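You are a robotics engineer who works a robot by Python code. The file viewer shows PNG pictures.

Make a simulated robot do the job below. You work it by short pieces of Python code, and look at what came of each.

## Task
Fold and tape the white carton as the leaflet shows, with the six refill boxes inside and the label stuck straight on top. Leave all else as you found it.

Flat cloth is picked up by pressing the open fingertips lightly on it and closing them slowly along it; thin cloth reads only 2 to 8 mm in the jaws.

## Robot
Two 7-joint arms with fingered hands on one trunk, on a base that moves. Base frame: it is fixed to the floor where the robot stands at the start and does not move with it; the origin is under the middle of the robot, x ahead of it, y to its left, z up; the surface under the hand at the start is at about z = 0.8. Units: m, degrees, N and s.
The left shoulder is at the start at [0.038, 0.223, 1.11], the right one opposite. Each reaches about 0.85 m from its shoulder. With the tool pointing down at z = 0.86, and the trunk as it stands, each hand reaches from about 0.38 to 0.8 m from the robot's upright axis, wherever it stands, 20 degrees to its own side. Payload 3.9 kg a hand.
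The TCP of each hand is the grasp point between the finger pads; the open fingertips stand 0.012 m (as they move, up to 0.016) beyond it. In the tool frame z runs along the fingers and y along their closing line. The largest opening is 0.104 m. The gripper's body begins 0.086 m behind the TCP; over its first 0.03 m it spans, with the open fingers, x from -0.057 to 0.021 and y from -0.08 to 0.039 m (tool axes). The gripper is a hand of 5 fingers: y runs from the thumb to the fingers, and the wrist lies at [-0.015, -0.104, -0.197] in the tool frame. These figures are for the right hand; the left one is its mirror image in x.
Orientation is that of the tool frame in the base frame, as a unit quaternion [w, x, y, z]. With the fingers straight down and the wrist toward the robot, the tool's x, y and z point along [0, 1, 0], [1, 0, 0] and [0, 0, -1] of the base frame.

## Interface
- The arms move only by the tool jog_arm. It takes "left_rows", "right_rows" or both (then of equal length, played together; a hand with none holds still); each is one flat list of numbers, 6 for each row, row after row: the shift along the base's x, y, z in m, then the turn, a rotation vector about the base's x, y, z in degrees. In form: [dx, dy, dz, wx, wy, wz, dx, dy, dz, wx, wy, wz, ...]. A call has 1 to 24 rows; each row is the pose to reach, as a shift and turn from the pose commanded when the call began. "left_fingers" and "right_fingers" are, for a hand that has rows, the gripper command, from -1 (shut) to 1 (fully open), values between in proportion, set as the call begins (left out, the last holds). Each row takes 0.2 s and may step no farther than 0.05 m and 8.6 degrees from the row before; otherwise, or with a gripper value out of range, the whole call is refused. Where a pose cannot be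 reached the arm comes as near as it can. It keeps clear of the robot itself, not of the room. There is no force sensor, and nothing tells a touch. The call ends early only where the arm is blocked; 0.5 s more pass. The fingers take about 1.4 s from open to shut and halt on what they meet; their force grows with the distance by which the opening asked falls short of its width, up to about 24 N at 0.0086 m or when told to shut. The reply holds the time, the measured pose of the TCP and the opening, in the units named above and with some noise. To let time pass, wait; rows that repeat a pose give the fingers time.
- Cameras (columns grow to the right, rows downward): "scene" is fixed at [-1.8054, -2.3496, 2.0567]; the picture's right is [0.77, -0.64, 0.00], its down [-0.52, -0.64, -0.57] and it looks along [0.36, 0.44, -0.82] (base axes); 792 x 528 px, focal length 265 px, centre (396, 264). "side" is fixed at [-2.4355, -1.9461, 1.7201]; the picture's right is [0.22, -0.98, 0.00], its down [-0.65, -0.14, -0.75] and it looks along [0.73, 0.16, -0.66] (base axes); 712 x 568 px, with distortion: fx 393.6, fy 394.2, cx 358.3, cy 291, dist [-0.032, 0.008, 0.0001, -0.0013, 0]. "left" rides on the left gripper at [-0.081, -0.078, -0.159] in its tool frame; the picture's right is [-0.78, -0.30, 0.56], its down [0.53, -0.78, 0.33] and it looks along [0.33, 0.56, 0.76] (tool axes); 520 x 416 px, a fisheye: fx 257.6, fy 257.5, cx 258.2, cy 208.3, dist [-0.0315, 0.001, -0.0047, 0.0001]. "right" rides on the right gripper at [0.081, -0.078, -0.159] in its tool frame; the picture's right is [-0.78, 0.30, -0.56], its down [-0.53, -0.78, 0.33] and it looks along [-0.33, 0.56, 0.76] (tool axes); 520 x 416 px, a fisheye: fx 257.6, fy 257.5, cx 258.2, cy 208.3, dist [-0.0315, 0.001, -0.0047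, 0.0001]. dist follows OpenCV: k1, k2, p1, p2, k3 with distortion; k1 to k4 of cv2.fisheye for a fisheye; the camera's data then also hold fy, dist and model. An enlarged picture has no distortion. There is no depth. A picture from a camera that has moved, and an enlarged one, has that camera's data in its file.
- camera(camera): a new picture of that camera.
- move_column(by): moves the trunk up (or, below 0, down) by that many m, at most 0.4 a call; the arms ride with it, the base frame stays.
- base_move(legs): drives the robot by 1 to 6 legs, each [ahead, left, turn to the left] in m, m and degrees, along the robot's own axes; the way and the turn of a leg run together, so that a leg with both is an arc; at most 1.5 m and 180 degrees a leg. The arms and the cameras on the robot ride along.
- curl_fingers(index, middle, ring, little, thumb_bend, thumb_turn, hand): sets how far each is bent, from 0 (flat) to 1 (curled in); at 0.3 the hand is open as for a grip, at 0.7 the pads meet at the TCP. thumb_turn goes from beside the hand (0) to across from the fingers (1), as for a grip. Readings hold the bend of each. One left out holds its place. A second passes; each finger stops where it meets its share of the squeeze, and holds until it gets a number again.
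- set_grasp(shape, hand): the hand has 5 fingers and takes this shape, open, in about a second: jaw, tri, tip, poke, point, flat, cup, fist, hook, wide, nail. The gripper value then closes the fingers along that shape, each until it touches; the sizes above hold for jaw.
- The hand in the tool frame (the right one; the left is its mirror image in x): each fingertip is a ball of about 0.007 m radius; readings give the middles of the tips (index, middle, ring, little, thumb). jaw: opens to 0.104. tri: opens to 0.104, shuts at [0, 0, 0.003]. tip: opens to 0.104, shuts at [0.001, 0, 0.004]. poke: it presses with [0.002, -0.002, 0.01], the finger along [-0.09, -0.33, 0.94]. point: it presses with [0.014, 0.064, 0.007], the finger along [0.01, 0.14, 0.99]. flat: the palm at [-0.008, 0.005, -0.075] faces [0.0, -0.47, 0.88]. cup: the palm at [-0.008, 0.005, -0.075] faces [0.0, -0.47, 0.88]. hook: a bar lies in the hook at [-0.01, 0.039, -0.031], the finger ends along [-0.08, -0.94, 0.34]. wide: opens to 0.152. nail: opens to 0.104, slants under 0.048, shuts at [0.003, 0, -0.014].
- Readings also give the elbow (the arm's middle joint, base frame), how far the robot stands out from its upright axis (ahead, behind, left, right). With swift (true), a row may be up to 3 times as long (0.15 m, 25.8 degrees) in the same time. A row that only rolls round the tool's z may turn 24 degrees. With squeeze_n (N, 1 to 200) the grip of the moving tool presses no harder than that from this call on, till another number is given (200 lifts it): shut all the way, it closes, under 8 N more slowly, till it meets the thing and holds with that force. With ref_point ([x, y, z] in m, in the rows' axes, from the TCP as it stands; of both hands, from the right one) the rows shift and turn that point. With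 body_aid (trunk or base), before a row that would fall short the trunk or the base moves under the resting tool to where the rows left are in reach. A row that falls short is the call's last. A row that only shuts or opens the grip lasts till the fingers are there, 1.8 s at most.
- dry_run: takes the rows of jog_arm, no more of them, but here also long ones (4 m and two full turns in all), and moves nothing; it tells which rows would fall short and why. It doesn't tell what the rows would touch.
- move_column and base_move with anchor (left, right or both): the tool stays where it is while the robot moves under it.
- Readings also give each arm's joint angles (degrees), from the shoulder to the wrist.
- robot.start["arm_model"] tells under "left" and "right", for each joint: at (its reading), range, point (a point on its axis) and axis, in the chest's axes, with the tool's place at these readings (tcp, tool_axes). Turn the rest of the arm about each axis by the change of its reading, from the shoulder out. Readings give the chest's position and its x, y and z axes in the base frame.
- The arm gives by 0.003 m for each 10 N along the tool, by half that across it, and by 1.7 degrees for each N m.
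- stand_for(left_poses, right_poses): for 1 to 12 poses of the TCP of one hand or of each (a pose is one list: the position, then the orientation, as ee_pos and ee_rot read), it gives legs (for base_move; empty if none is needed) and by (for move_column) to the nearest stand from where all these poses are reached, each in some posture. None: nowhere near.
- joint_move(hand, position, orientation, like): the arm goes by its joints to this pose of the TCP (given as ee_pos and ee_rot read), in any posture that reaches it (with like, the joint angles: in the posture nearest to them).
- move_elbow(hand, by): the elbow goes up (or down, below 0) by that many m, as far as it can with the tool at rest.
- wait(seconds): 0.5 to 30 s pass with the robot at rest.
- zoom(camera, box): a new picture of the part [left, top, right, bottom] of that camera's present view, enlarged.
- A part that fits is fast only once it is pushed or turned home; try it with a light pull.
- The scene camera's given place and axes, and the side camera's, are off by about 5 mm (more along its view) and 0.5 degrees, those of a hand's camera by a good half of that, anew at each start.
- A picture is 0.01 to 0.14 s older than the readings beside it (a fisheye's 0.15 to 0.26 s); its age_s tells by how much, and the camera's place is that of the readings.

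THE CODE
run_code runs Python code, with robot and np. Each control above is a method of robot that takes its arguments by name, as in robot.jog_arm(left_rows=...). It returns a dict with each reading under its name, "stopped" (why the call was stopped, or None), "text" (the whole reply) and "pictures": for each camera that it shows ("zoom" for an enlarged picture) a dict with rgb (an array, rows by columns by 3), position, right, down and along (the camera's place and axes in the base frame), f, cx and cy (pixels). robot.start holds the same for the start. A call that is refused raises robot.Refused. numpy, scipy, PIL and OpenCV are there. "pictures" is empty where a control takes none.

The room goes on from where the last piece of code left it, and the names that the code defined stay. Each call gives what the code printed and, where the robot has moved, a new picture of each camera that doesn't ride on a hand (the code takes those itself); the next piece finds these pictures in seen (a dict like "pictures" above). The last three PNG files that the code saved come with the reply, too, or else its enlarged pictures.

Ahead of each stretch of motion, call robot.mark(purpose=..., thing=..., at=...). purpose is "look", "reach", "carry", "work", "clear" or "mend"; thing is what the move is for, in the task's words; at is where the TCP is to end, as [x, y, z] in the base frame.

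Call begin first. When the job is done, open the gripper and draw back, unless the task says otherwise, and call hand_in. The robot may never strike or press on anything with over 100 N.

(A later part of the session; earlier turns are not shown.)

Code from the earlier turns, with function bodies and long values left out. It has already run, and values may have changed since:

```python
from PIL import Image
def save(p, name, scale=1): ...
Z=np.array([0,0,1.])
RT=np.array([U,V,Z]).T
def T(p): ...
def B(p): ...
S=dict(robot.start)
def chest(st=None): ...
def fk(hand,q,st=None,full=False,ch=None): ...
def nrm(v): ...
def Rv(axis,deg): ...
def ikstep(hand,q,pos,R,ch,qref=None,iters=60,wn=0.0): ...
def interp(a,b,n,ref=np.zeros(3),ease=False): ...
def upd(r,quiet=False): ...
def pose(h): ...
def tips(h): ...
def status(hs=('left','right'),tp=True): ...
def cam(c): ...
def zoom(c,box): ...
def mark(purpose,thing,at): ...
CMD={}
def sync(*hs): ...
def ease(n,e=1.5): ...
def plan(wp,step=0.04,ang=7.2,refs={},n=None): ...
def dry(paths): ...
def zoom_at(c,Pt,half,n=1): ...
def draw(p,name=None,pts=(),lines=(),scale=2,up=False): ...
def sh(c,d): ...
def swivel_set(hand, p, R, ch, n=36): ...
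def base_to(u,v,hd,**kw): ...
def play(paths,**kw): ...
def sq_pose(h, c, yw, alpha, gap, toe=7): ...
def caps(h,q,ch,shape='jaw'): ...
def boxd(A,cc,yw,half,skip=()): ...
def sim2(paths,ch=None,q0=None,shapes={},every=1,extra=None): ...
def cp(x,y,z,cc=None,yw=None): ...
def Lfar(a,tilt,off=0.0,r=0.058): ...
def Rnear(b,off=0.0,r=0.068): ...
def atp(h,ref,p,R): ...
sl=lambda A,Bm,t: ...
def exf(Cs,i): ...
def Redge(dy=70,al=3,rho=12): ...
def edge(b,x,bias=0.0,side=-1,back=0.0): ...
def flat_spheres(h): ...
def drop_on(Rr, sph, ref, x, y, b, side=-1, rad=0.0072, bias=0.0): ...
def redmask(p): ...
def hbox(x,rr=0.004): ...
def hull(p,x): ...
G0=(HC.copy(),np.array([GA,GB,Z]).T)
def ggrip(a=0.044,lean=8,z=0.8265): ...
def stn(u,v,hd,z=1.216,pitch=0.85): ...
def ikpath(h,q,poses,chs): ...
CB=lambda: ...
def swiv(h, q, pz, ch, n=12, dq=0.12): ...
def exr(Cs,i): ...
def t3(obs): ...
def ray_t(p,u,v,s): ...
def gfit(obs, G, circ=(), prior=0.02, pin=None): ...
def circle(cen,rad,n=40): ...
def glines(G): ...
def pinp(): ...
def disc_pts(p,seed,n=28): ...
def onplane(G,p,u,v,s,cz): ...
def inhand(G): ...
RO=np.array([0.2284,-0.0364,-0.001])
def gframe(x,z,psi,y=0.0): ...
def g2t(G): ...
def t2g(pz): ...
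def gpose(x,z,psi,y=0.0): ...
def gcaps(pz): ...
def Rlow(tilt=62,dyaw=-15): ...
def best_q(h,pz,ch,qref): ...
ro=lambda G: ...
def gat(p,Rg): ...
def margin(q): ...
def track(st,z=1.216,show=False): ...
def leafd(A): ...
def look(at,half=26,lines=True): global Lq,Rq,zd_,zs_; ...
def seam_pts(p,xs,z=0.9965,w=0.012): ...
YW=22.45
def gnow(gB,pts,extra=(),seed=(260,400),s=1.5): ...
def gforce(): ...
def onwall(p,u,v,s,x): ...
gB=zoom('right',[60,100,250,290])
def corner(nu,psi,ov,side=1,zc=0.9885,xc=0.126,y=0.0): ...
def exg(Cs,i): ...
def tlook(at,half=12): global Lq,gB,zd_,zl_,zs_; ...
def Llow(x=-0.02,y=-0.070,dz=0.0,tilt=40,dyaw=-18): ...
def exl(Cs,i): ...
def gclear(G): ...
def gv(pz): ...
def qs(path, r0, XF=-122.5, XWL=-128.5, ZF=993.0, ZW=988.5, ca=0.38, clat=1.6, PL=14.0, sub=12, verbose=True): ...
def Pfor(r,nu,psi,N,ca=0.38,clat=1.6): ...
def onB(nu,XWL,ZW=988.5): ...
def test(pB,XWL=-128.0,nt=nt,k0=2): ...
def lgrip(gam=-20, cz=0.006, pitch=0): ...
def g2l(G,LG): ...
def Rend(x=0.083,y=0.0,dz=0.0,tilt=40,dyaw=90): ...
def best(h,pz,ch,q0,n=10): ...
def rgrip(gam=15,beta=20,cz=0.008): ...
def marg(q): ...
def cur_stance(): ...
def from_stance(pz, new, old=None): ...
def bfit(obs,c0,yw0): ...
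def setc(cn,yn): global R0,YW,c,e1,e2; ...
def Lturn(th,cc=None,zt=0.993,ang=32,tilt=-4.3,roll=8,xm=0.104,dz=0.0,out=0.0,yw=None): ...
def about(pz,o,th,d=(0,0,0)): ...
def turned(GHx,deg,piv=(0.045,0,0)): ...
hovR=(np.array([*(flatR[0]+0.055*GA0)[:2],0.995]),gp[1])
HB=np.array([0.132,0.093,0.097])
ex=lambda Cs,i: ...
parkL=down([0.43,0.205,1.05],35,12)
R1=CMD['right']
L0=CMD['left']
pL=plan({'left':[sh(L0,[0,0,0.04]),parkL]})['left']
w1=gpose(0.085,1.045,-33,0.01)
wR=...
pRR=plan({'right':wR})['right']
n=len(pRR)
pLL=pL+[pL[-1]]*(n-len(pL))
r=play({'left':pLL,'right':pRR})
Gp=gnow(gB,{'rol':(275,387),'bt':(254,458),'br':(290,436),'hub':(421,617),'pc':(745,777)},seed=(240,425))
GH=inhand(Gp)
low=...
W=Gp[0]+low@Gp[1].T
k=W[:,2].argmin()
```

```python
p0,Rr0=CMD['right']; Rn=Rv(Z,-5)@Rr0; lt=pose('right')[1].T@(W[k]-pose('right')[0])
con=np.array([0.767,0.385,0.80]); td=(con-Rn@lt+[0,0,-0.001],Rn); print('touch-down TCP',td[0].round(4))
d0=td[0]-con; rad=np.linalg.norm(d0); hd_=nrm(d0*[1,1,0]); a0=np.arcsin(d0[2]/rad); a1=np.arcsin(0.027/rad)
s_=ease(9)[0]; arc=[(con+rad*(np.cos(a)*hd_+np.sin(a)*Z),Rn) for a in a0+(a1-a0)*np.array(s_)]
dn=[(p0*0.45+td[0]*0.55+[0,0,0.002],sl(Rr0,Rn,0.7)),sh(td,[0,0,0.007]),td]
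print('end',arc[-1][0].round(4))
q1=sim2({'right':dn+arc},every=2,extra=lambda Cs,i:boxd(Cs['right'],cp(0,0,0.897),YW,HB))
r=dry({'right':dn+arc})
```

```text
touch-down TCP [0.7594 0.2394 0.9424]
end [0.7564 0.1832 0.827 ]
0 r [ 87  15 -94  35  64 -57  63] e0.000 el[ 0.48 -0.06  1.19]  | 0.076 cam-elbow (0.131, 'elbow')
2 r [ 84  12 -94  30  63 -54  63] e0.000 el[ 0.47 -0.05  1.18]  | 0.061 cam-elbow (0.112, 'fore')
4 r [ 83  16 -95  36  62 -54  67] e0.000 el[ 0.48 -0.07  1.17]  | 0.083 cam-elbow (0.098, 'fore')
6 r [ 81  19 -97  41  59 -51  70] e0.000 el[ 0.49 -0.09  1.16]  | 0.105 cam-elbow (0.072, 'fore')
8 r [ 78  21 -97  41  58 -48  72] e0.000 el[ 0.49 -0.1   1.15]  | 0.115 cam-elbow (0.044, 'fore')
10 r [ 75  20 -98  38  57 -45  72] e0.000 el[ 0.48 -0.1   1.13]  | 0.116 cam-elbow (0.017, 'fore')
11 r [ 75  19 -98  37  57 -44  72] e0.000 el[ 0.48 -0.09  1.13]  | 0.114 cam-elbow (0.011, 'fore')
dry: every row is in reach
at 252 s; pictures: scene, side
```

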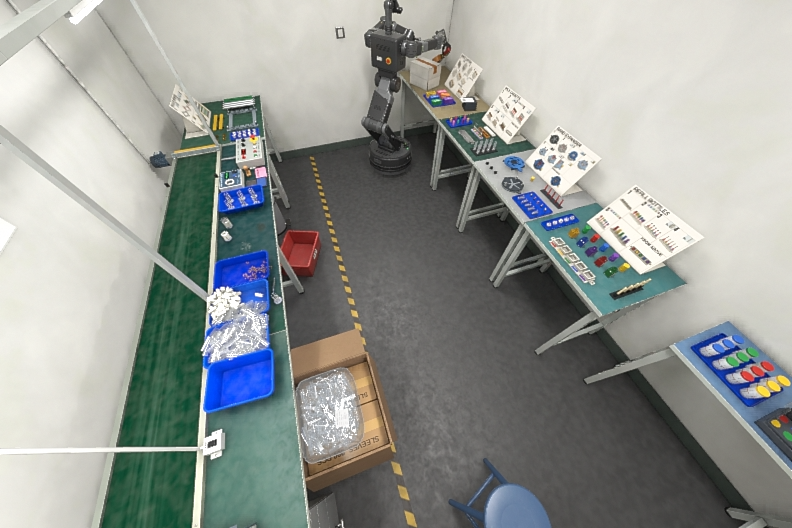

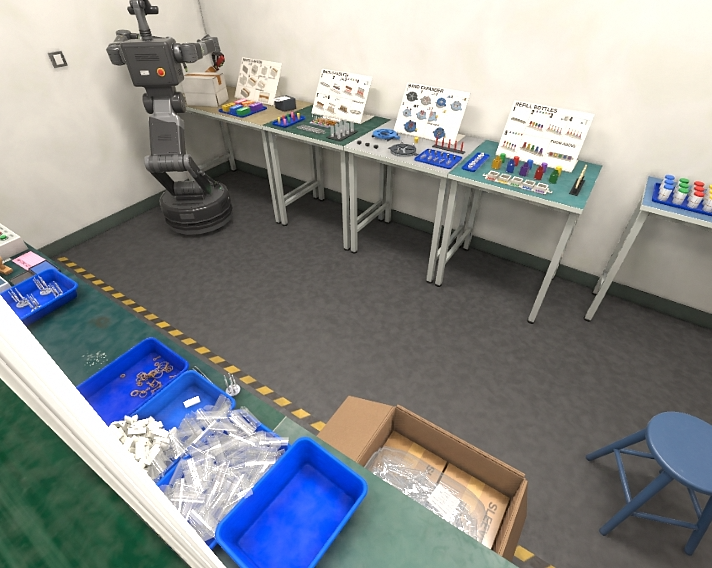

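```python
mark('carry','tape gun back to its place',arc[-1][0])
r=play({'right':dn}); print(r['stopped'])
r=upd(robot.curl_fingers(ring=0.5,little=0.45,hand='right')); print(S['right_bend'])
r=play({'right':arc[:6]}); print(r['stopped']); status(('right',))
print(boxd(caps('right',S['right_joint angles'],chest()),cp(0,0,0.897),YW,HB))
Rq=cam('right'); Lq=cam('left'); Image.fromarray(np.hstack([draw(Rq,scale=1.7),draw(Lq,scale=1.7)])).save('h.png')
zs_=zoom_at('scene',np.array([0.72,0.2,0.89]),14,3); save(zs_,'z2.png',1.2)
```

```text
None
[0.72, 0.71, 0.6, 0.61, 0.7, 1.0]
None
right tcp [0.7589 0.1908 0.8644] q [ 78  22 -97  43  57 -48  73] elbow [ 0.492 -0.105  1.146] bend [0.72, 0.72, 0.52, 0.55, 0.68, 1.0] w 0.0184
   tips [[0.7606, 0.2031, 0.8657], [0.7639, 0.18, 0.8618], [0.7932, 0.1695, 0.8606], [0.79, 0.1436, 0.8663], [0.732, 0.187, 0.8581]]
t 255.8 robot [ 0.037 -0.036] 37.2 chest [ 0.023 -0.053  1.216] pitch 1.0 [-0.328, 0.063]
(0.044, 'fore')
at 256 s; pictures: scene, side, h.png, z2.png
```

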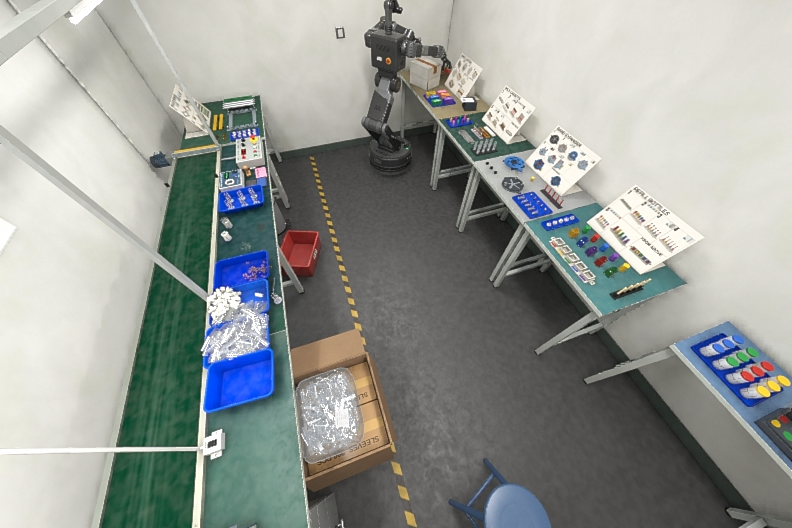

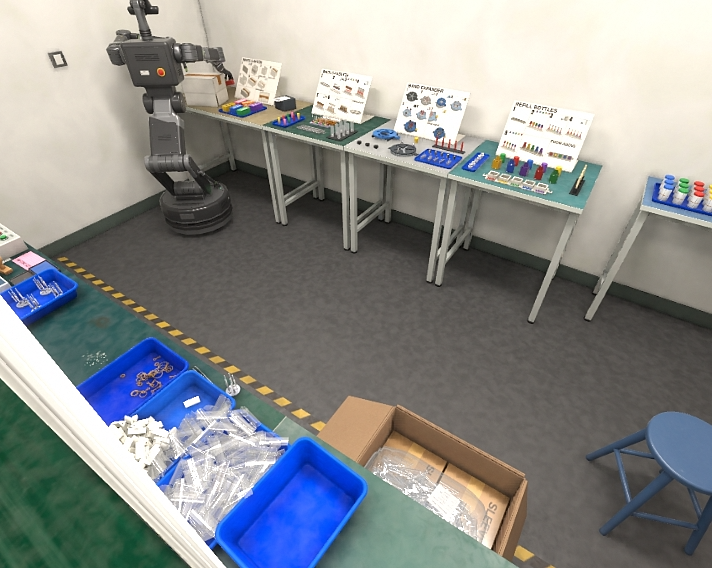

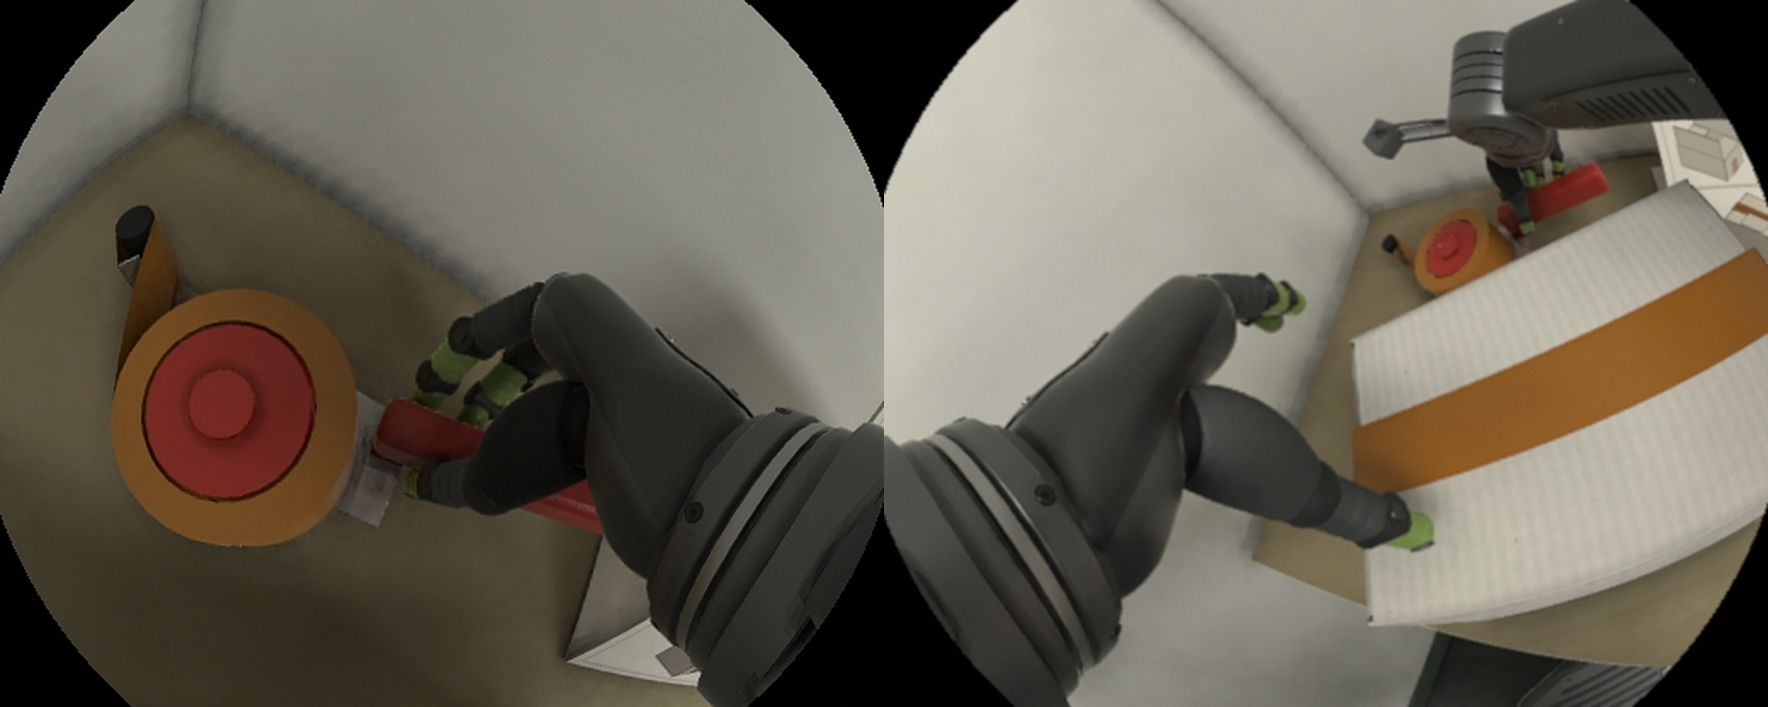

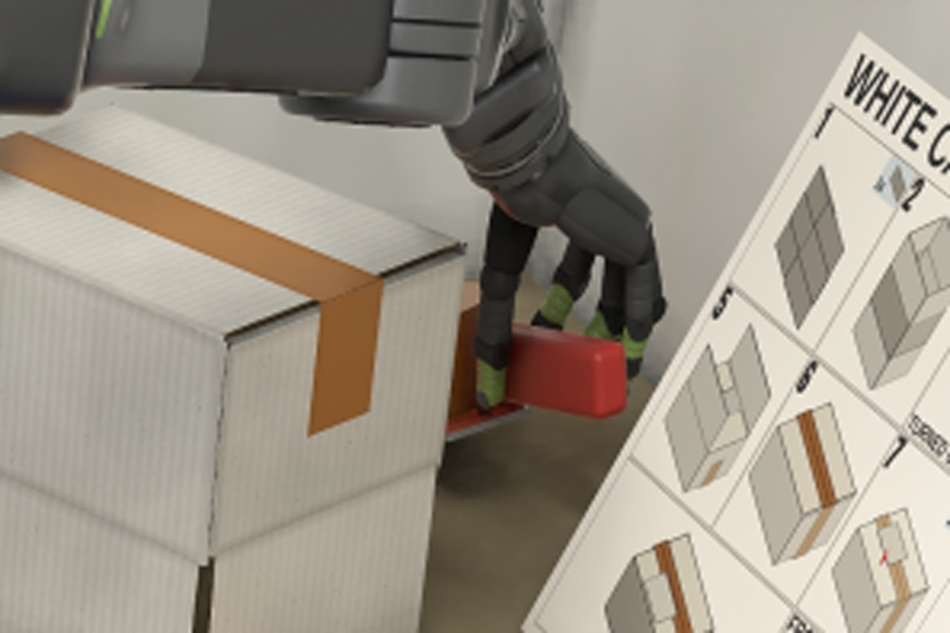

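```python
endp=sh(arc[-1],[0,0,-0.002])
r=play({'right':arc[6:-1]+[endp]}); print(r['stopped']); status(('right',))
print('dev',(pose('right')[0]-CMD['right'][0]).round(4),boxd(caps('right',S['right_joint angles'],chest()),cp(0,0,0.897),YW,HB))
Rq=cam('right'); draw(Rq,'h.png',lines=glines(G0),scale=2)
zs_=zoom_at('scene',np.array([0.72,0.2,0.87]),12,3); save(zs_,'z2.png',1.2)
```

```text
None
right tcp [0.7577 0.1842 0.8259] q [ 74  20 -97  38  57 -44  72] elbow [ 0.484 -0.097  1.122] bend [0.71, 0.72, 0.52, 0.52, 0.68, 1.0] w 0.0184
   tips [[0.761, 0.1966, 0.8264], [0.763, 0.1721, 0.8244], [0.792, 0.1628, 0.8219], [0.7916, 0.1367, 0.8285], [0.731, 0.1817, 0.8207]]
t 256.9 robot [ 0.037 -0.036] 37.2 chest [ 0.023 -0.052  1.216] pitch 1.0 [-0.328, 0.063]
dev [0.0013 0.0009 0.0009] (0.01, 'fore')
at 257 s; pictures: scene, side, h.png, z2.png
```

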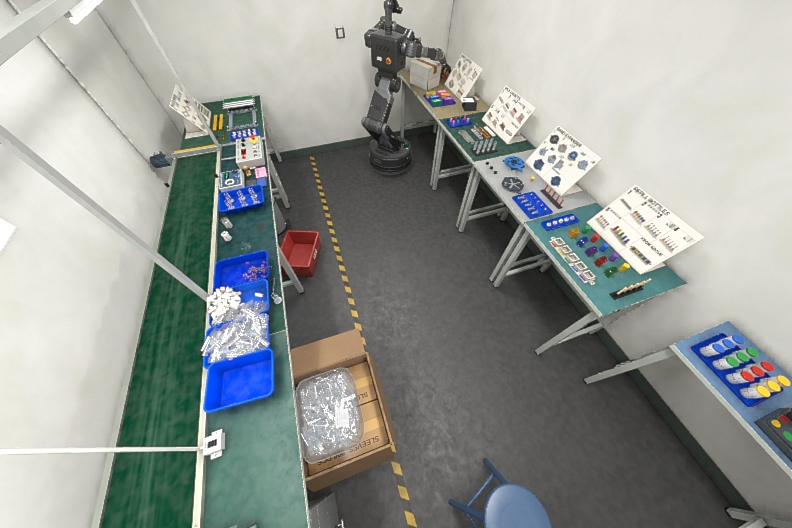

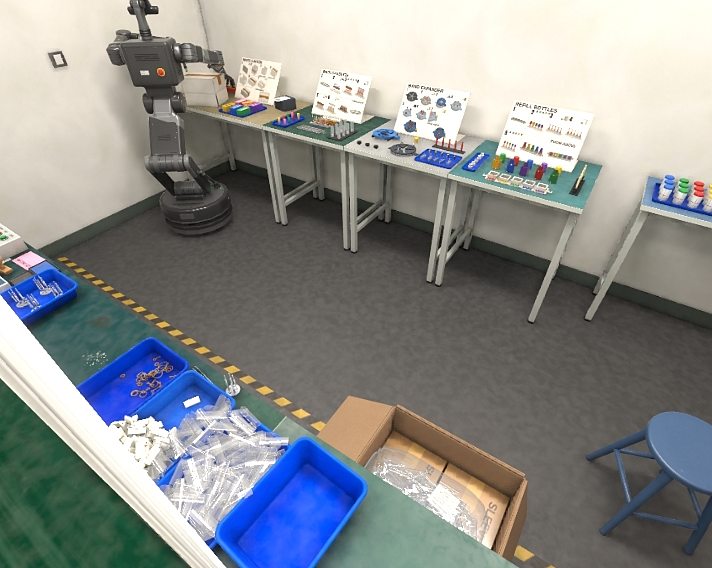

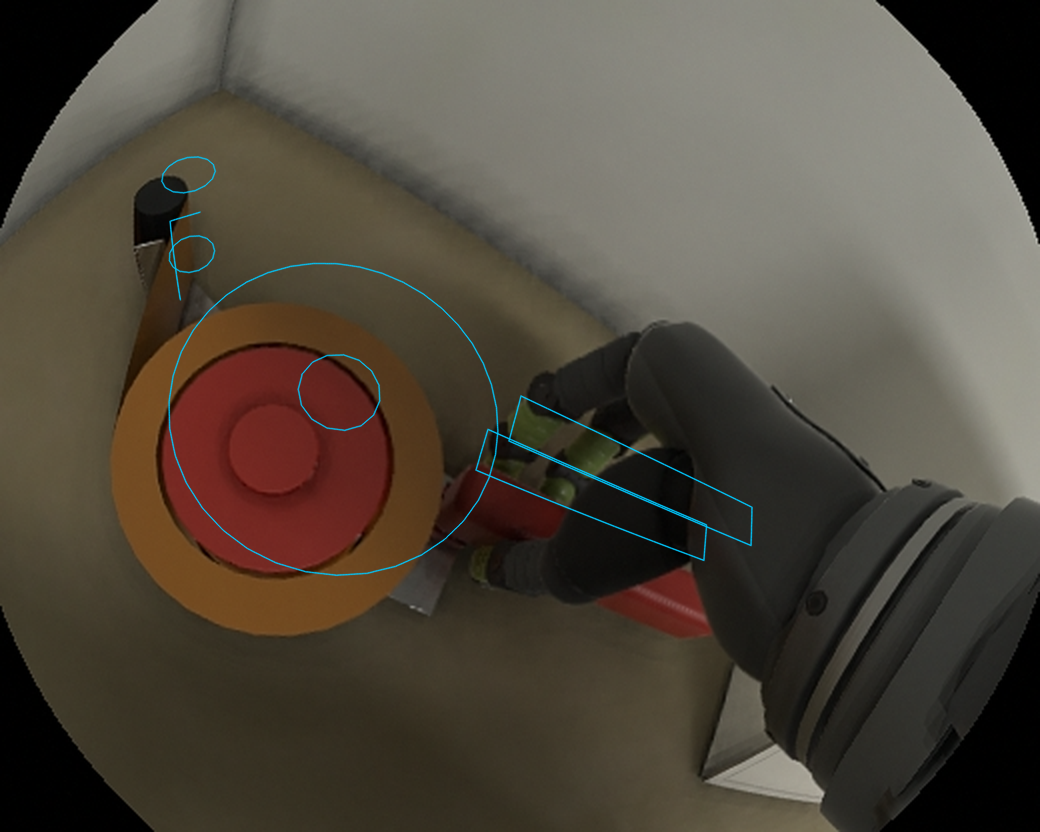

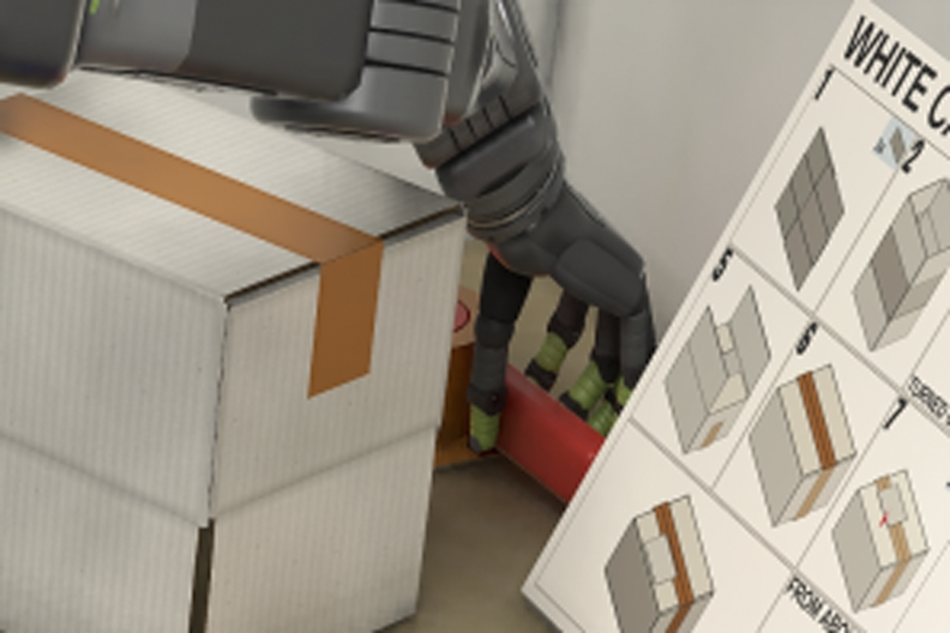

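```python
cF=np.array([0.481,0.113,0.9405]); yF=21.0
def fl_keys(h):
    P_=lambda z_,al,g=-0.013:sq_pose(h,np.array([cF[0],cF[1],z_]),yF,al,g)
    return [P_(0.9405,0,0.025),P_(0.9405,0),P_(0.98,30),P_(0.98,60),P_(0.95,90),P_(0.8935,90),P_(0.8935,45,0.015),P_(0.8935,0),P_(0.918,45),P_(0.854,90)]
for (u,v,hd,zc) in ((-0.026,-0.03,20,1.216),(-0.026,-0.03,20,1.16),(-0.06,-0.04,20,1.19),(0.0,-0.03,20,1.216)):
    ch=stn(u,v,hd,zc); print('stance',u,v,hd,zc)
    for h,q in (('left',np.array([20,15,-20,110,-10,-20,100.])),('right',np.array([20,15,-20,110,-10,-20,100.]))):
        ks=fl_keys(h); prev=None
        ss=swivel_set(h,ks[0][0],ks[0][1],ch,24); ss=[s for s in ss if abs(s[1][1]-T(ch[0])[1]*0)<9]
        print('  ',h,[(np.round(s[0]).astype(int).tolist(),s[1].round(2).tolist()) for s in ss[::4]][:7])
    break
```

```text
stance -0.026 -0.03 20 1.216
   left [([-8, -21, 14, 113, 65, -52, 11], [-0.08, 0.07, 0.91]), ([-10, -12, 7, 113, 67, -43, 16], [-0.1, 0.11, 0.9]), ([-10, -3, 0, 113, 68, -34, 22], [-0.13, 0.15, 0.89]), ([-10, 6, -7, 113, 68, -25, 30], [-0.14, 0.2, 0.89]), ([-9, 10, -10, 113, 66, -21, 34], [-0.14, 0.22, 0.89]), ([-8, 16, -15, 113, 60, -15, 44], [-0.15, 0.26, 0.9]), ([-6, 21, -19, 113, 52, -11, 56], [-0.15, 0.28, 0.91])]
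   right [([4, -23, 36, 110, 67, -74, 9], [0.05, -0.12, 0.91]), ([-1, -15, 28, 110, 72, -65, 12], [0.04, -0.16, 0.9]), ([-5, -7, 20, 110, 76, -56, 15], [0.04, -0.21, 0.89]), ([-7, 2, 13, 110, 81, -46, 18], [0.04, -0.26, 0.89]), ([-9, 11, 6, 110, 86, -36, 19], [0.05, -0.31, 0.9]), ([-9, 15, 2, 110, 89, -31, 20], [0.06, -0.33, 0.9]), ([-9, 24, -5, 110, 95, -22, 19], [0.08, -0.37, 0.92])]
at 257 s; pictures: none, as the robot has not moved
```

```python
for (u,v,hd,zc) in ((-0.026,-0.035,20,1.216),(-0.026,-0.035,20,1.15),(-0.06,-0.05,20,1.216)):
    ch=stn(u,v,hd,zc); print('stance',u,v,hd,zc)
    for h,q0 in (('left',np.array([-10,0,-2,113,68,-31,24.])),('right',np.array([-7,2,13,110,81,-46,18.]))):
        ks=fl_keys(h); q,e=ikpath(h,q0,[ks[0]]*3,[ch]*3); prev=ks[0]
        for pz in ks:
            m6=99
            for p_ in interp(prev,pz,6):
                q,e=ikstep(h,q,B(p_[0]),RT@p_[1],ch); m6=min(m6,abs(q[5]))
            prev=pz; Cs=caps(h,q,ch,'flat'); print('  ',h[0],np.round(q).astype(int),'e%.3f'%e,'min q6 %d'%m6,'el',Cs['elbow'][0].round(2),'wr',Cs['wrist'][0].round(2))
```

```text
stance -0.026 -0.035 20 1.216
   l [-10   1  -2 113  69 -32  24] e0.000 min q6 31 el [-0.13  0.17  0.89] wr [0.15 0.26 0.94]
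   l [-10  -4  -5 112  63 -30  25] e0.000 min q6 30 el [-0.12  0.14  0.89] wr [0.17 0.23 0.94]
   l [  9 -19   2 127  20 -83  71] e0.000 min q6 38 el [0.01 0.1  0.91] wr [0.2  0.24 1.1 ]
   l [  34  -17    5  112   16 -115   94] e0.003 min q6 89 el [0.12 0.16 0.97] wr [0.28 0.27 1.2 ]
   l [  52    4  -12   80   50 -115  125] e0.000 min q6 99 el [0.15 0.29 1.03] wr [0.4  0.31 1.2 ]
   l [  46    5  -14   79   48 -109  120] e0.000 min q6 99 el [0.13 0.28 1.  ] wr [0.4  0.31 1.15]
   l [ 13  14 -13 118  35 -74 103] e0.000 min q6 73 el [-0.03  0.28  0.91] wr [0.22 0.28 1.07]
   l [ -3  20 -28 104  33  -1  73] e0.000 min q6 0 el [-0.13  0.28  0.91] wr [0.17 0.23 0.89]
   l [ 15   5 -12 119  29 -82 101] e0.000 min q6 15 el [-0.    0.23  0.9 ] wr [0.23 0.25 1.09]
   l [  42    0   -7   76   39 -108  113] e0.000 min q6 88 el [0.13 0.26 0.98] wr [0.4  0.31 1.11]
   r [ -7   1  12 110  80 -46  18] e0.000 min q6 45 el [ 0.04 -0.26  0.89] wr [ 0.34 -0.22  0.94]
   r [ -8  -2   8 111  75 -43  19] e0.000 min q6 43 el [ 0.03 -0.24  0.89] wr [ 0.32 -0.18  0.94]
   r [ 11  -1   7 126  38 -83  77] e0.000 min q6 46 el [ 0.13 -0.21  0.9 ] wr [ 0.35 -0.17  1.1 ]
   r [  35    1    5  111   36 -115  100] e0.000 min q6 88 el [ 0.25 -0.18  0.96] wr [ 0.44 -0.14  1.2 ]
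   r [  53   14  -13   78   59 -115  120] e0.000 min q6 99 el [ 0.34 -0.22  1.04] wr [ 0.55 -0.09  1.2 ]
   r [  48   14  -14   77   57 -109  115] e0.000 min q6 99 el [ 0.32 -0.23  1.01] wr [ 0.55 -0.09  1.14]
   r [ 12  22  -5 115  49 -73  94] e0.000 min q6 73 el [ 0.18 -0.33  0.92] wr [ 0.4  -0.18  1.07]
   r [ -8  19 -11 103 105 -19   2] e0.000 min q6 16 el [ 0.07 -0.35  0.91] wr [ 0.32 -0.18  0.89]
   r [ 15  17  -6 118  44 -79  98] e0.000 min q6 15 el [ 0.19 -0.3   0.92] wr [ 0.39 -0.16  1.09]
   r [  44   12  -12   74   53 -107  110] e0.000 min q6 85 el [ 0.3  -0.22  1.  ] wr [ 0.55 -0.09  1.11]
stance -0.026 -0.035 20 1.15
   l [ -7  -3   1 123  53 -41  41] e0.000 min q6 41 el [-0.1   0.15  0.82] wr [0.15 0.26 0.94]
   l [ -7  -9  -4 122  47 -40  41] e0.000 min q6 40 el [-0.1   0.12  0.83] wr [0.17 0.23 0.94]
   l [ 19 -20   1 131  16 -95  77] e0.000 min q6 49 el [0.06 0.11 0.86] wr [0.2  0.24 1.1 ]
   l [  45    0   -8  112   38 -115  119] e0.000 min q6 99 el [0.14 0.26 0.93] wr [0.28 0.27 1.2 ]
   l [  61    9  -19   79   62 -115  134] e0.000 min q6 99 el [0.17 0.32 1.01] wr [0.4  0.31 1.2 ]
   l [  55   10  -21   80   60 -110  130] e0.000 min q6 99 el [0.15 0.32 0.97] wr [0.4  0.31 1.15]
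   l [ 24  23 -19 122  40 -79 117] e0.000 min q6 78 el [-0.    0.34  0.88] wr [0.22 0.28 1.07]
   l [ -2  21 -25 115  14 -13  94] e0.000 min q6 12 el [-0.13  0.28  0.84] wr [0.17 0.23 0.89]
   l [ 28  15 -20 123  36 -86 117] e0.000 min q6 26 el [0.03 0.31 0.87] wr [0.23 0.25 1.09]
   l [  50    7  -17   80   54 -109  125] e0.000 min q6 91 el [0.14 0.3  0.95] wr [0.4  0.31 1.11]
   r [ -4   4  12 120  69 -48  36] e0.000 min q6 48 el [ 0.06 -0.27  0.82] wr [ 0.34 -0.22  0.94]
   r [ -5  -1   7 121  63 -47  37] e0.000 min q6 46 el [ 0.05 -0.24  0.82] wr [ 0.32 -0.18  0.94]
   r [ 21   1   7 130  38 -93  86] e0.000 min q6 53 el [ 0.19 -0.2   0.85] wr [ 0.35 -0.17  1.1 ]
   r [  45   10   -2  110   49 -115  114] e0.000 min q6 98 el [ 0.31 -0.21  0.93] wr [ 0.44 -0.14  1.2 ]
   r [  62   19  -21   77   70 -115  127] e0.000 min q6 99 el [ 0.36 -0.24  1.02] wr [ 0.55 -0.09  1.2 ]
   r [  56   20  -22   78   68 -110  123] e0.000 min q6 99 el [ 0.35 -0.25  0.99] wr [ 0.55 -0.09  1.14]
   r [ 21  32 -10 119  55 -76 107] e0.000 min q6 75 el [ 0.23 -0.36  0.89] wr [ 0.4  -0.18  1.07]
   r [ -3  34 -21 115  54  -7  66] e0.000 min q6 6 el [ 0.12 -0.41  0.87] wr [ 0.32 -0.18  0.89]
   r [ 25  23  -9 121  49 -85 108] e0.000 min q6 25 el [ 0.24 -0.31  0.88] wr [ 0.39 -0.16  1.09]
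   r [  50   16  -16   77   60 -110  118] e0.000 min q6 90 el [ 0.33 -0.23  0.96] wr [ 0.55 -0.09  1.11]
stance -0.06 -0.05 20 1.216
   l [ -3   1  -1 107  69 -32  25] e0.000 min q6 32 el [-0.13  0.17  0.89] wr [0.15 0.26 0.94]
   l [ -3  -4  -4 106  63 -30  26] e0.000 min q6 30 el [-0.12  0.14  0.89] wr [0.17 0.23 0.94]
   l [ 15 -17   3 120  21 -81  72] e0.000 min q6 38 el [-0.    0.11  0.92] wr [0.2  0.24 1.1 ]
   l [  39  -17    8  104   15 -112   91] e0.000 min q6 86 el [0.1  0.15 0.98] wr [0.28 0.27 1.2 ]
   l [  57   -2   -4   68   38 -115  115] e0.000 min q6 99 el [0.15 0.25 1.05] wr [0.4  0.31 1.2 ]
   l [  52   -2   -5   66   37 -109  111] e0.000 min q6 99 el [0.13 0.24 1.02] wr [0.4  0.31 1.15]
   l [ 17   4  -6 110  33 -78  92] e0.000 min q6 78 el [-0.03  0.22  0.91] wr [0.22 0.28 1.07]
   l [  4  21 -30  98  60   0  50] e0.000 min q6 0 el [-0.13  0.28  0.91] wr [0.17 0.23 0.89]
   l [ 19  -6  -3 111  24 -85  88] e0.000 min q6 22 el [0.   0.17 0.91] wr [0.23 0.25 1.09]
   l [  49   -7    3   64   26 -108  103] e0.000 min q6 91 el [0.13 0.22 1.01] wr [0.4  0.31 1.11]
   r [ -1   2  11 104  79 -45  18] e0.000 min q6 44 el [ 0.04 -0.26  0.89] wr [ 0.34 -0.22  0.94]
   r [ -1  -2   7 105  74 -42  19] e0.000 min q6 42 el [ 0.03 -0.24  0.89] wr [ 0.32 -0.18  0.94]
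   r [ 16  -1   7 119  37 -81  76] e0.000 min q6 45 el [ 0.13 -0.22  0.91] wr [ 0.35 -0.17  1.1 ]
   r [  40    1    5  102   35 -111   97] e0.000 min q6 86 el [ 0.24 -0.18  0.97] wr [ 0.44 -0.14  1.2 ]
   r [  58    8   -8   65   48 -115  111] e0.000 min q6 99 el [ 0.31 -0.2   1.06] wr [ 0.55 -0.09  1.2 ]
   r [  53    8   -9   64   47 -109  107] e0.000 min q6 99 el [ 0.3  -0.2   1.03] wr [ 0.55 -0.09  1.14]
   r [ 18  14  -1 107  45 -78  87] e0.000 min q6 78 el [ 0.16 -0.29  0.92] wr [ 0.4  -0.18  1.07]
   r [ -2  11  -5  97  95 -27   6] e0.000 min q6 27 el [ 0.05 -0.31  0.89] wr [ 0.32 -0.18  0.89]
   r [ 21  13  -5 110  43 -80  93] e0.000 min q6 25 el [ 0.17 -0.28  0.92] wr [ 0.39 -0.16  1.09]
   r [  51    9  -10   61   47 -105  104] e0.000 min q6 85 el [ 0.29 -0.21  1.02] wr [ 0.55 -0.09  1.11]
at 257 s; pictures: none, as the robot has not moved
```

```python
def zax(al,below,lift=0.008):
    a=np.radians(al); return 0.80+below*np.cos(a)+0.093*np.sin(a)+lift
def fl_keys(h,a2=0):
    P_=lambda z_,al,g=-0.013:sq_pose(h,np.array([cF[0],cF[1],z_]),yF,al,g)
    z2=lambda al:0.80+0.093*np.cos(np.radians(al))+0.053*np.sin(np.radians(al))+0.008
    return [P_(0.9405,0,0.025),P_(0.9405,0),P_(zax(30,0.1405),30),P_(zax(60,0.1405),60),P_(zax(75,0.1405),75),P_(0.8935,90),P_(0.8935,45,0.015),P_(0.8935,a2),P_(z2(45),45+a2),P_(0.854,90+a2)]
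for (u,v,hd,zc) in ((-0.05,-0.045,20,1.216),(-0.04,-0.04,20,1.27)):
    ch=stn(u,v,hd,zc); print('stance',u,v,hd,zc)
    for h,q0 in (('left',np.array([-10,0,-2,113,68,-31,24.])),('right',np.array([-7,2,13,110,81,-46,18.]))):
        ks=fl_keys(h); q,e=ikpath(h,q0,[ks[0]]*3,[ch]*3); prev=ks[0]
        for pz in ks:
            m6=99
            for p_ in interp(prev,pz,6):
                q,e=ikstep(h,q,B(p_[0]),RT@p_[1],ch); m6=min(m6,abs(q[5]))
            prev=pz; Cs=caps(h,q,ch,'flat'); print('  ',h[0],np.round(q).astype(int),'e%.3f'%e,'min q6 %d'%m6,'el',Cs['elbow'][0].round(2),'wr',Cs['wrist'][0].round(2))
```

```text
stance -0.05 -0.045 20 1.216
   l [ -5   0  -1 109  69 -32  25] e0.000 min q6 31 el [-0.13  0.17  0.89] wr [0.15 0.26 0.94]
   l [ -5  -4  -5 108  63 -30  26] e0.000 min q6 30 el [-0.12  0.14  0.89] wr [0.17 0.23 0.94]
   l [ 12 -18   3 122  21 -81  71] e0.000 min q6 38 el [-0.    0.1   0.91] wr [0.2  0.24 1.1 ]
   l [  35  -18    7  106   14 -110   89] e0.000 min q6 86 el [0.1  0.14 0.97] wr [0.28 0.27 1.17]
   l [  43  -13    7   91   19 -115   99] e0.002 min q6 99 el [0.12 0.18 0.99] wr [0.34 0.29 1.18]
   l [  50   -9    6   70   24 -115  105] e0.000 min q6 99 el [0.14 0.21 1.02] wr [0.4  0.31 1.14]
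   l [ 15  -7   3 112  26 -85  82] e0.000 min q6 84 el [-0.01  0.17  0.91] wr [0.22 0.28 1.07]
   l [ -3  10 -17 100  84 -13  15] e0.000 min q6 13 el [-0.13  0.21  0.89] wr [0.17 0.23 0.89]
   l [ 17 -12   1 113  21 -87  83] e0.000 min q6 28 el [0.01 0.14 0.91] wr [0.23 0.25 1.09]
   l [  47  -10    9   68   20 -111  100] e0.000 min q6 93 el [0.14 0.2  1.01] wr [0.4  0.31 1.11]
   r [ -3   2  11 106  79 -45  18] e0.000 min q6 45 el [ 0.04 -0.26  0.89] wr [ 0.34 -0.22  0.94]
   r [ -3  -2   8 107  74 -43  19] e0.000 min q6 42 el [ 0.03 -0.24  0.89] wr [ 0.32 -0.18  0.94]
   r [ 14  -1   7 121  38 -81  76] e0.000 min q6 45 el [ 0.13 -0.21  0.9 ] wr [ 0.35 -0.17  1.1 ]
   r [  36    1    5  104   35 -109   96] e0.000 min q6 86 el [ 0.23 -0.19  0.96] wr [ 0.44 -0.14  1.17]
   r [  44    1    4   89   36 -115  101] e0.000 min q6 99 el [ 0.26 -0.18  0.99] wr [ 0.49 -0.12  1.18]
   r [  51    3    1   68   37 -115  103] e0.000 min q6 99 el [ 0.29 -0.18  1.02] wr [ 0.55 -0.09  1.14]
   r [ 17   5   7 109  40 -85  80] e0.000 min q6 85 el [ 0.15 -0.24  0.91] wr [ 0.4  -0.18  1.07]
   r [ -4   1   5  99  86 -38   6] e0.000 min q6 38 el [ 0.03 -0.26  0.89] wr [ 0.32 -0.18  0.89]
   r [ 18   4   3 112  38 -86  85] e0.000 min q6 38 el [ 0.16 -0.23  0.91] wr [ 0.39 -0.16  1.09]
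   r [  48    4   -1   65   38 -110  101] e0.000 min q6 91 el [ 0.28 -0.18  1.01] wr [ 0.55 -0.09  1.11]
stance -0.04 -0.04 20 1.27
   l [ -8   3  -4 101  88 -26   5] e0.000 min q6 26 el [-0.14  0.18  0.94] wr [0.15 0.26 0.94]
   l [ -7   0  -8 100  83 -24   6] e0.000 min q6 23 el [-0.13  0.16  0.94] wr [0.17 0.23 0.94]
   l [  5 -15   1 119  25 -71  68] e0.000 min q6 27 el [-0.04  0.11  0.96] wr [0.2  0.24 1.1 ]
   l [  27  -16    5  106   16 -103   88] e0.000 min q6 77 el [0.07 0.14 0.99] wr [0.28 0.27 1.17]
   l [  36  -15    9   92   16 -111   94] e0.000 min q6 99 el [0.11 0.16 1.02] wr [0.34 0.29 1.18]
   l [  44  -13   12   71   16 -111   97] e0.000 min q6 99 el [0.14 0.19 1.05] wr [0.4  0.31 1.14]
   l [ 10 -14   8 109  25 -80  70] e0.000 min q6 79 el [-0.01  0.13  0.96] wr [0.22 0.28 1.07]
   l [ -7  -7   0  91  94 -31 -13] e0.000 min q6 31 el [-0.11  0.13  0.95] wr [0.17 0.23 0.89]
   l [ 10 -15   4 110  21 -80  75] e0.000 min q6 26 el [-0.01  0.12  0.96] wr [0.23 0.25 1.09]
   l [  42  -12   11   67   16 -106   95] e0.000 min q6 86 el [0.13 0.19 1.04] wr [0.4  0.31 1.11]
   r [ -5   0  13  98  89 -46   4] e0.000 min q6 45 el [ 0.04 -0.25  0.94] wr [ 0.34 -0.22  0.94]
   r [ -6  -3   9  99  85 -43   4] e0.000 min q6 42 el [ 0.03 -0.24  0.94] wr [ 0.32 -0.18  0.94]
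   r [  7  -1   7 118  40 -72  69] e0.000 min q6 42 el [ 0.1  -0.23  0.95] wr [ 0.35 -0.17  1.1 ]
   r [  28    1    4  105   35 -103   92] e0.000 min q6 78 el [ 0.21 -0.2   0.99] wr [ 0.44 -0.14  1.17]
   r [  36    2    4   90   35 -110   97] e0.000 min q6 99 el [ 0.25 -0.18  1.02] wr [ 0.49 -0.12  1.18]
   r [  45    2    3   68   34 -111   99] e0.000 min q6 99 el [ 0.28 -0.17  1.05] wr [ 0.55 -0.09  1.14]
   r [ 11   2   9 106  40 -80  73] e0.000 min q6 79 el [ 0.13 -0.23  0.95] wr [ 0.4  -0.18  1.07]
   r [ -5  -4  11  90  94 -44  -9] e0.000 min q6 41 el [ 0.03 -0.23  0.94] wr [ 0.32 -0.18  0.89]
   r [ 12   2   4 109  38 -79  79] e0.000 min q6 39 el [ 0.13 -0.23  0.95] wr [ 0.39 -0.16  1.09]
   r [  43    3    1   64   35 -105   96] e0.000 min q6 85 el [ 0.27 -0.18  1.04] wr [ 0.55 -0.09  1.11]
at 257 s; pictures: none, as the robot has not moved
```

```python
p0,Rr0=CMD['right']
ups=[(p0+[0,0,0.0005],Rr0)]*2+plan({'right':[sh(CMD['right'],[0,0,0.06]),(np.array([0.735,0.15,0.98]),Rr0),(np.array([0.68,0.09,1.075]),Rv(Z,15)@Rr0)]})['right']
q1=sim2({'right':ups},every=2,extra=lambda Cs,i:(boxd(Cs['right'],cp(0,0,0.897),YW,HB),leafd(Cs['right'])))
FS=(-0.05,-0.045,20)
for t in (0.5,1):
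    cs=np.array(cur_stance()); st_=cs+(np.array(FS)-cs)*t; ch=stn(*st_)
    for h in ('left','right'):
        Cs=caps(h,q1[h],ch); print(t,h,boxd(Cs,cp(0,0,0.897),YW,HB),round(leafd(Cs),3),Cs['elbow'][0].round(2),T(fk(h,q1[h],ch=ch)[0]).round(3))
```

```text
0 r [ 74  19 -97  37  56 -44  72] e0.000 el[ 0.48 -0.09  1.12]  | 0.114 cam-elbow ((0.009, 'fore'), np.float64(0.08914698741510782))
2 r [ 76  21 -97  40  56 -46  73] e0.000 el[ 0.49 -0.1   1.13]  | 0.120 cam-elbow ((0.022, 'fore'), np.float64(0.09117375327460434))
4 r [ 83  27 -96  52  57 -55  74] e0.000 el[ 0.5  -0.13  1.17]  | 0.143 cam-fore ((0.083, 'fore'), np.float64(0.09390157967419699))
6 r [ 89  36 -96  69  58 -63  77] e0.000 el[ 0.52 -0.18  1.21]  | 0.153 cam-fore ((0.105, 'wrist'), np.float64(0.08032209449698935))
8 r [ 96  46 -94  84  62 -68  71] e0.000 el[ 0.51 -0.24  1.23]  | 0.156 palm-cam ((0.088, 'thumb'), np.float64(0.08749171930012586))
10 r [ 99  53 -92  92  67 -68  63] e0.000 el[ 0.51 -0.28  1.24]  | 0.161 palm-cam ((0.088, 'thumb'), np.float64(0.10435500302433401))
0.5 left (0.043, 'thumb') 0.357 [0.15 0.36 1.26] [0.413 0.139 1.052]
0.5 right (0.084, 'thumb') 0.122 [ 0.42 -0.35  1.25] [ 0.643 -0.012  1.077]
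1 left (0.056, 'thumb') 0.352 [0.17 0.33 1.26] [0.391 0.07  1.052]
1 right (0.131, 'thumb') 0.164 [ 0.32 -0.41  1.25] [ 0.596 -0.114  1.077]
at 257 s; pictures: none, as the robot has not moved
```

```python
mark('clear','tape gun',ups[-1][0])
r=play({'right':ups},right_fingers=0.15); print(r['stopped'])
Gv=cam('right'); Gl=cam('left'); Gz=zoom('right',[60,120,300,360])
mark('reach','white carton, to turn it over',sq_pose('right',cF,yF,0,0.025)[0])
r=base_to(*FS); print(r['stopped']); sync(); status(tp=False)
draw(Gz,'a.png',lines=glines(G0),scale=2)
tlook(cp(0,0,0.9),20)
```

```text
None
None
left tcp [0.3985 0.0653 1.0499] q [ 99  13 -97 112  46 -89  99] elbow [0.176 0.328 1.256] bend [0.2, 0.2, 0.06, 0.01, 0.33, 0.87] w 0.115
right tcp [ 0.6031 -0.1215  1.0745] q [ 99  53 -93  92  67 -68  63] elbow [ 0.326 -0.412  1.247] bend [0.48, 0.47, 0.47, 0.47, 0.47, 0.99] w 0.0596
t 263.1 robot [-0.047 -0.044] 19.5 chest [-0.071 -0.058  1.216] pitch 1.0 [-0.331, 0.061]
at 263 s; pictures: scene, side, h.png, z2.png, z.png
```

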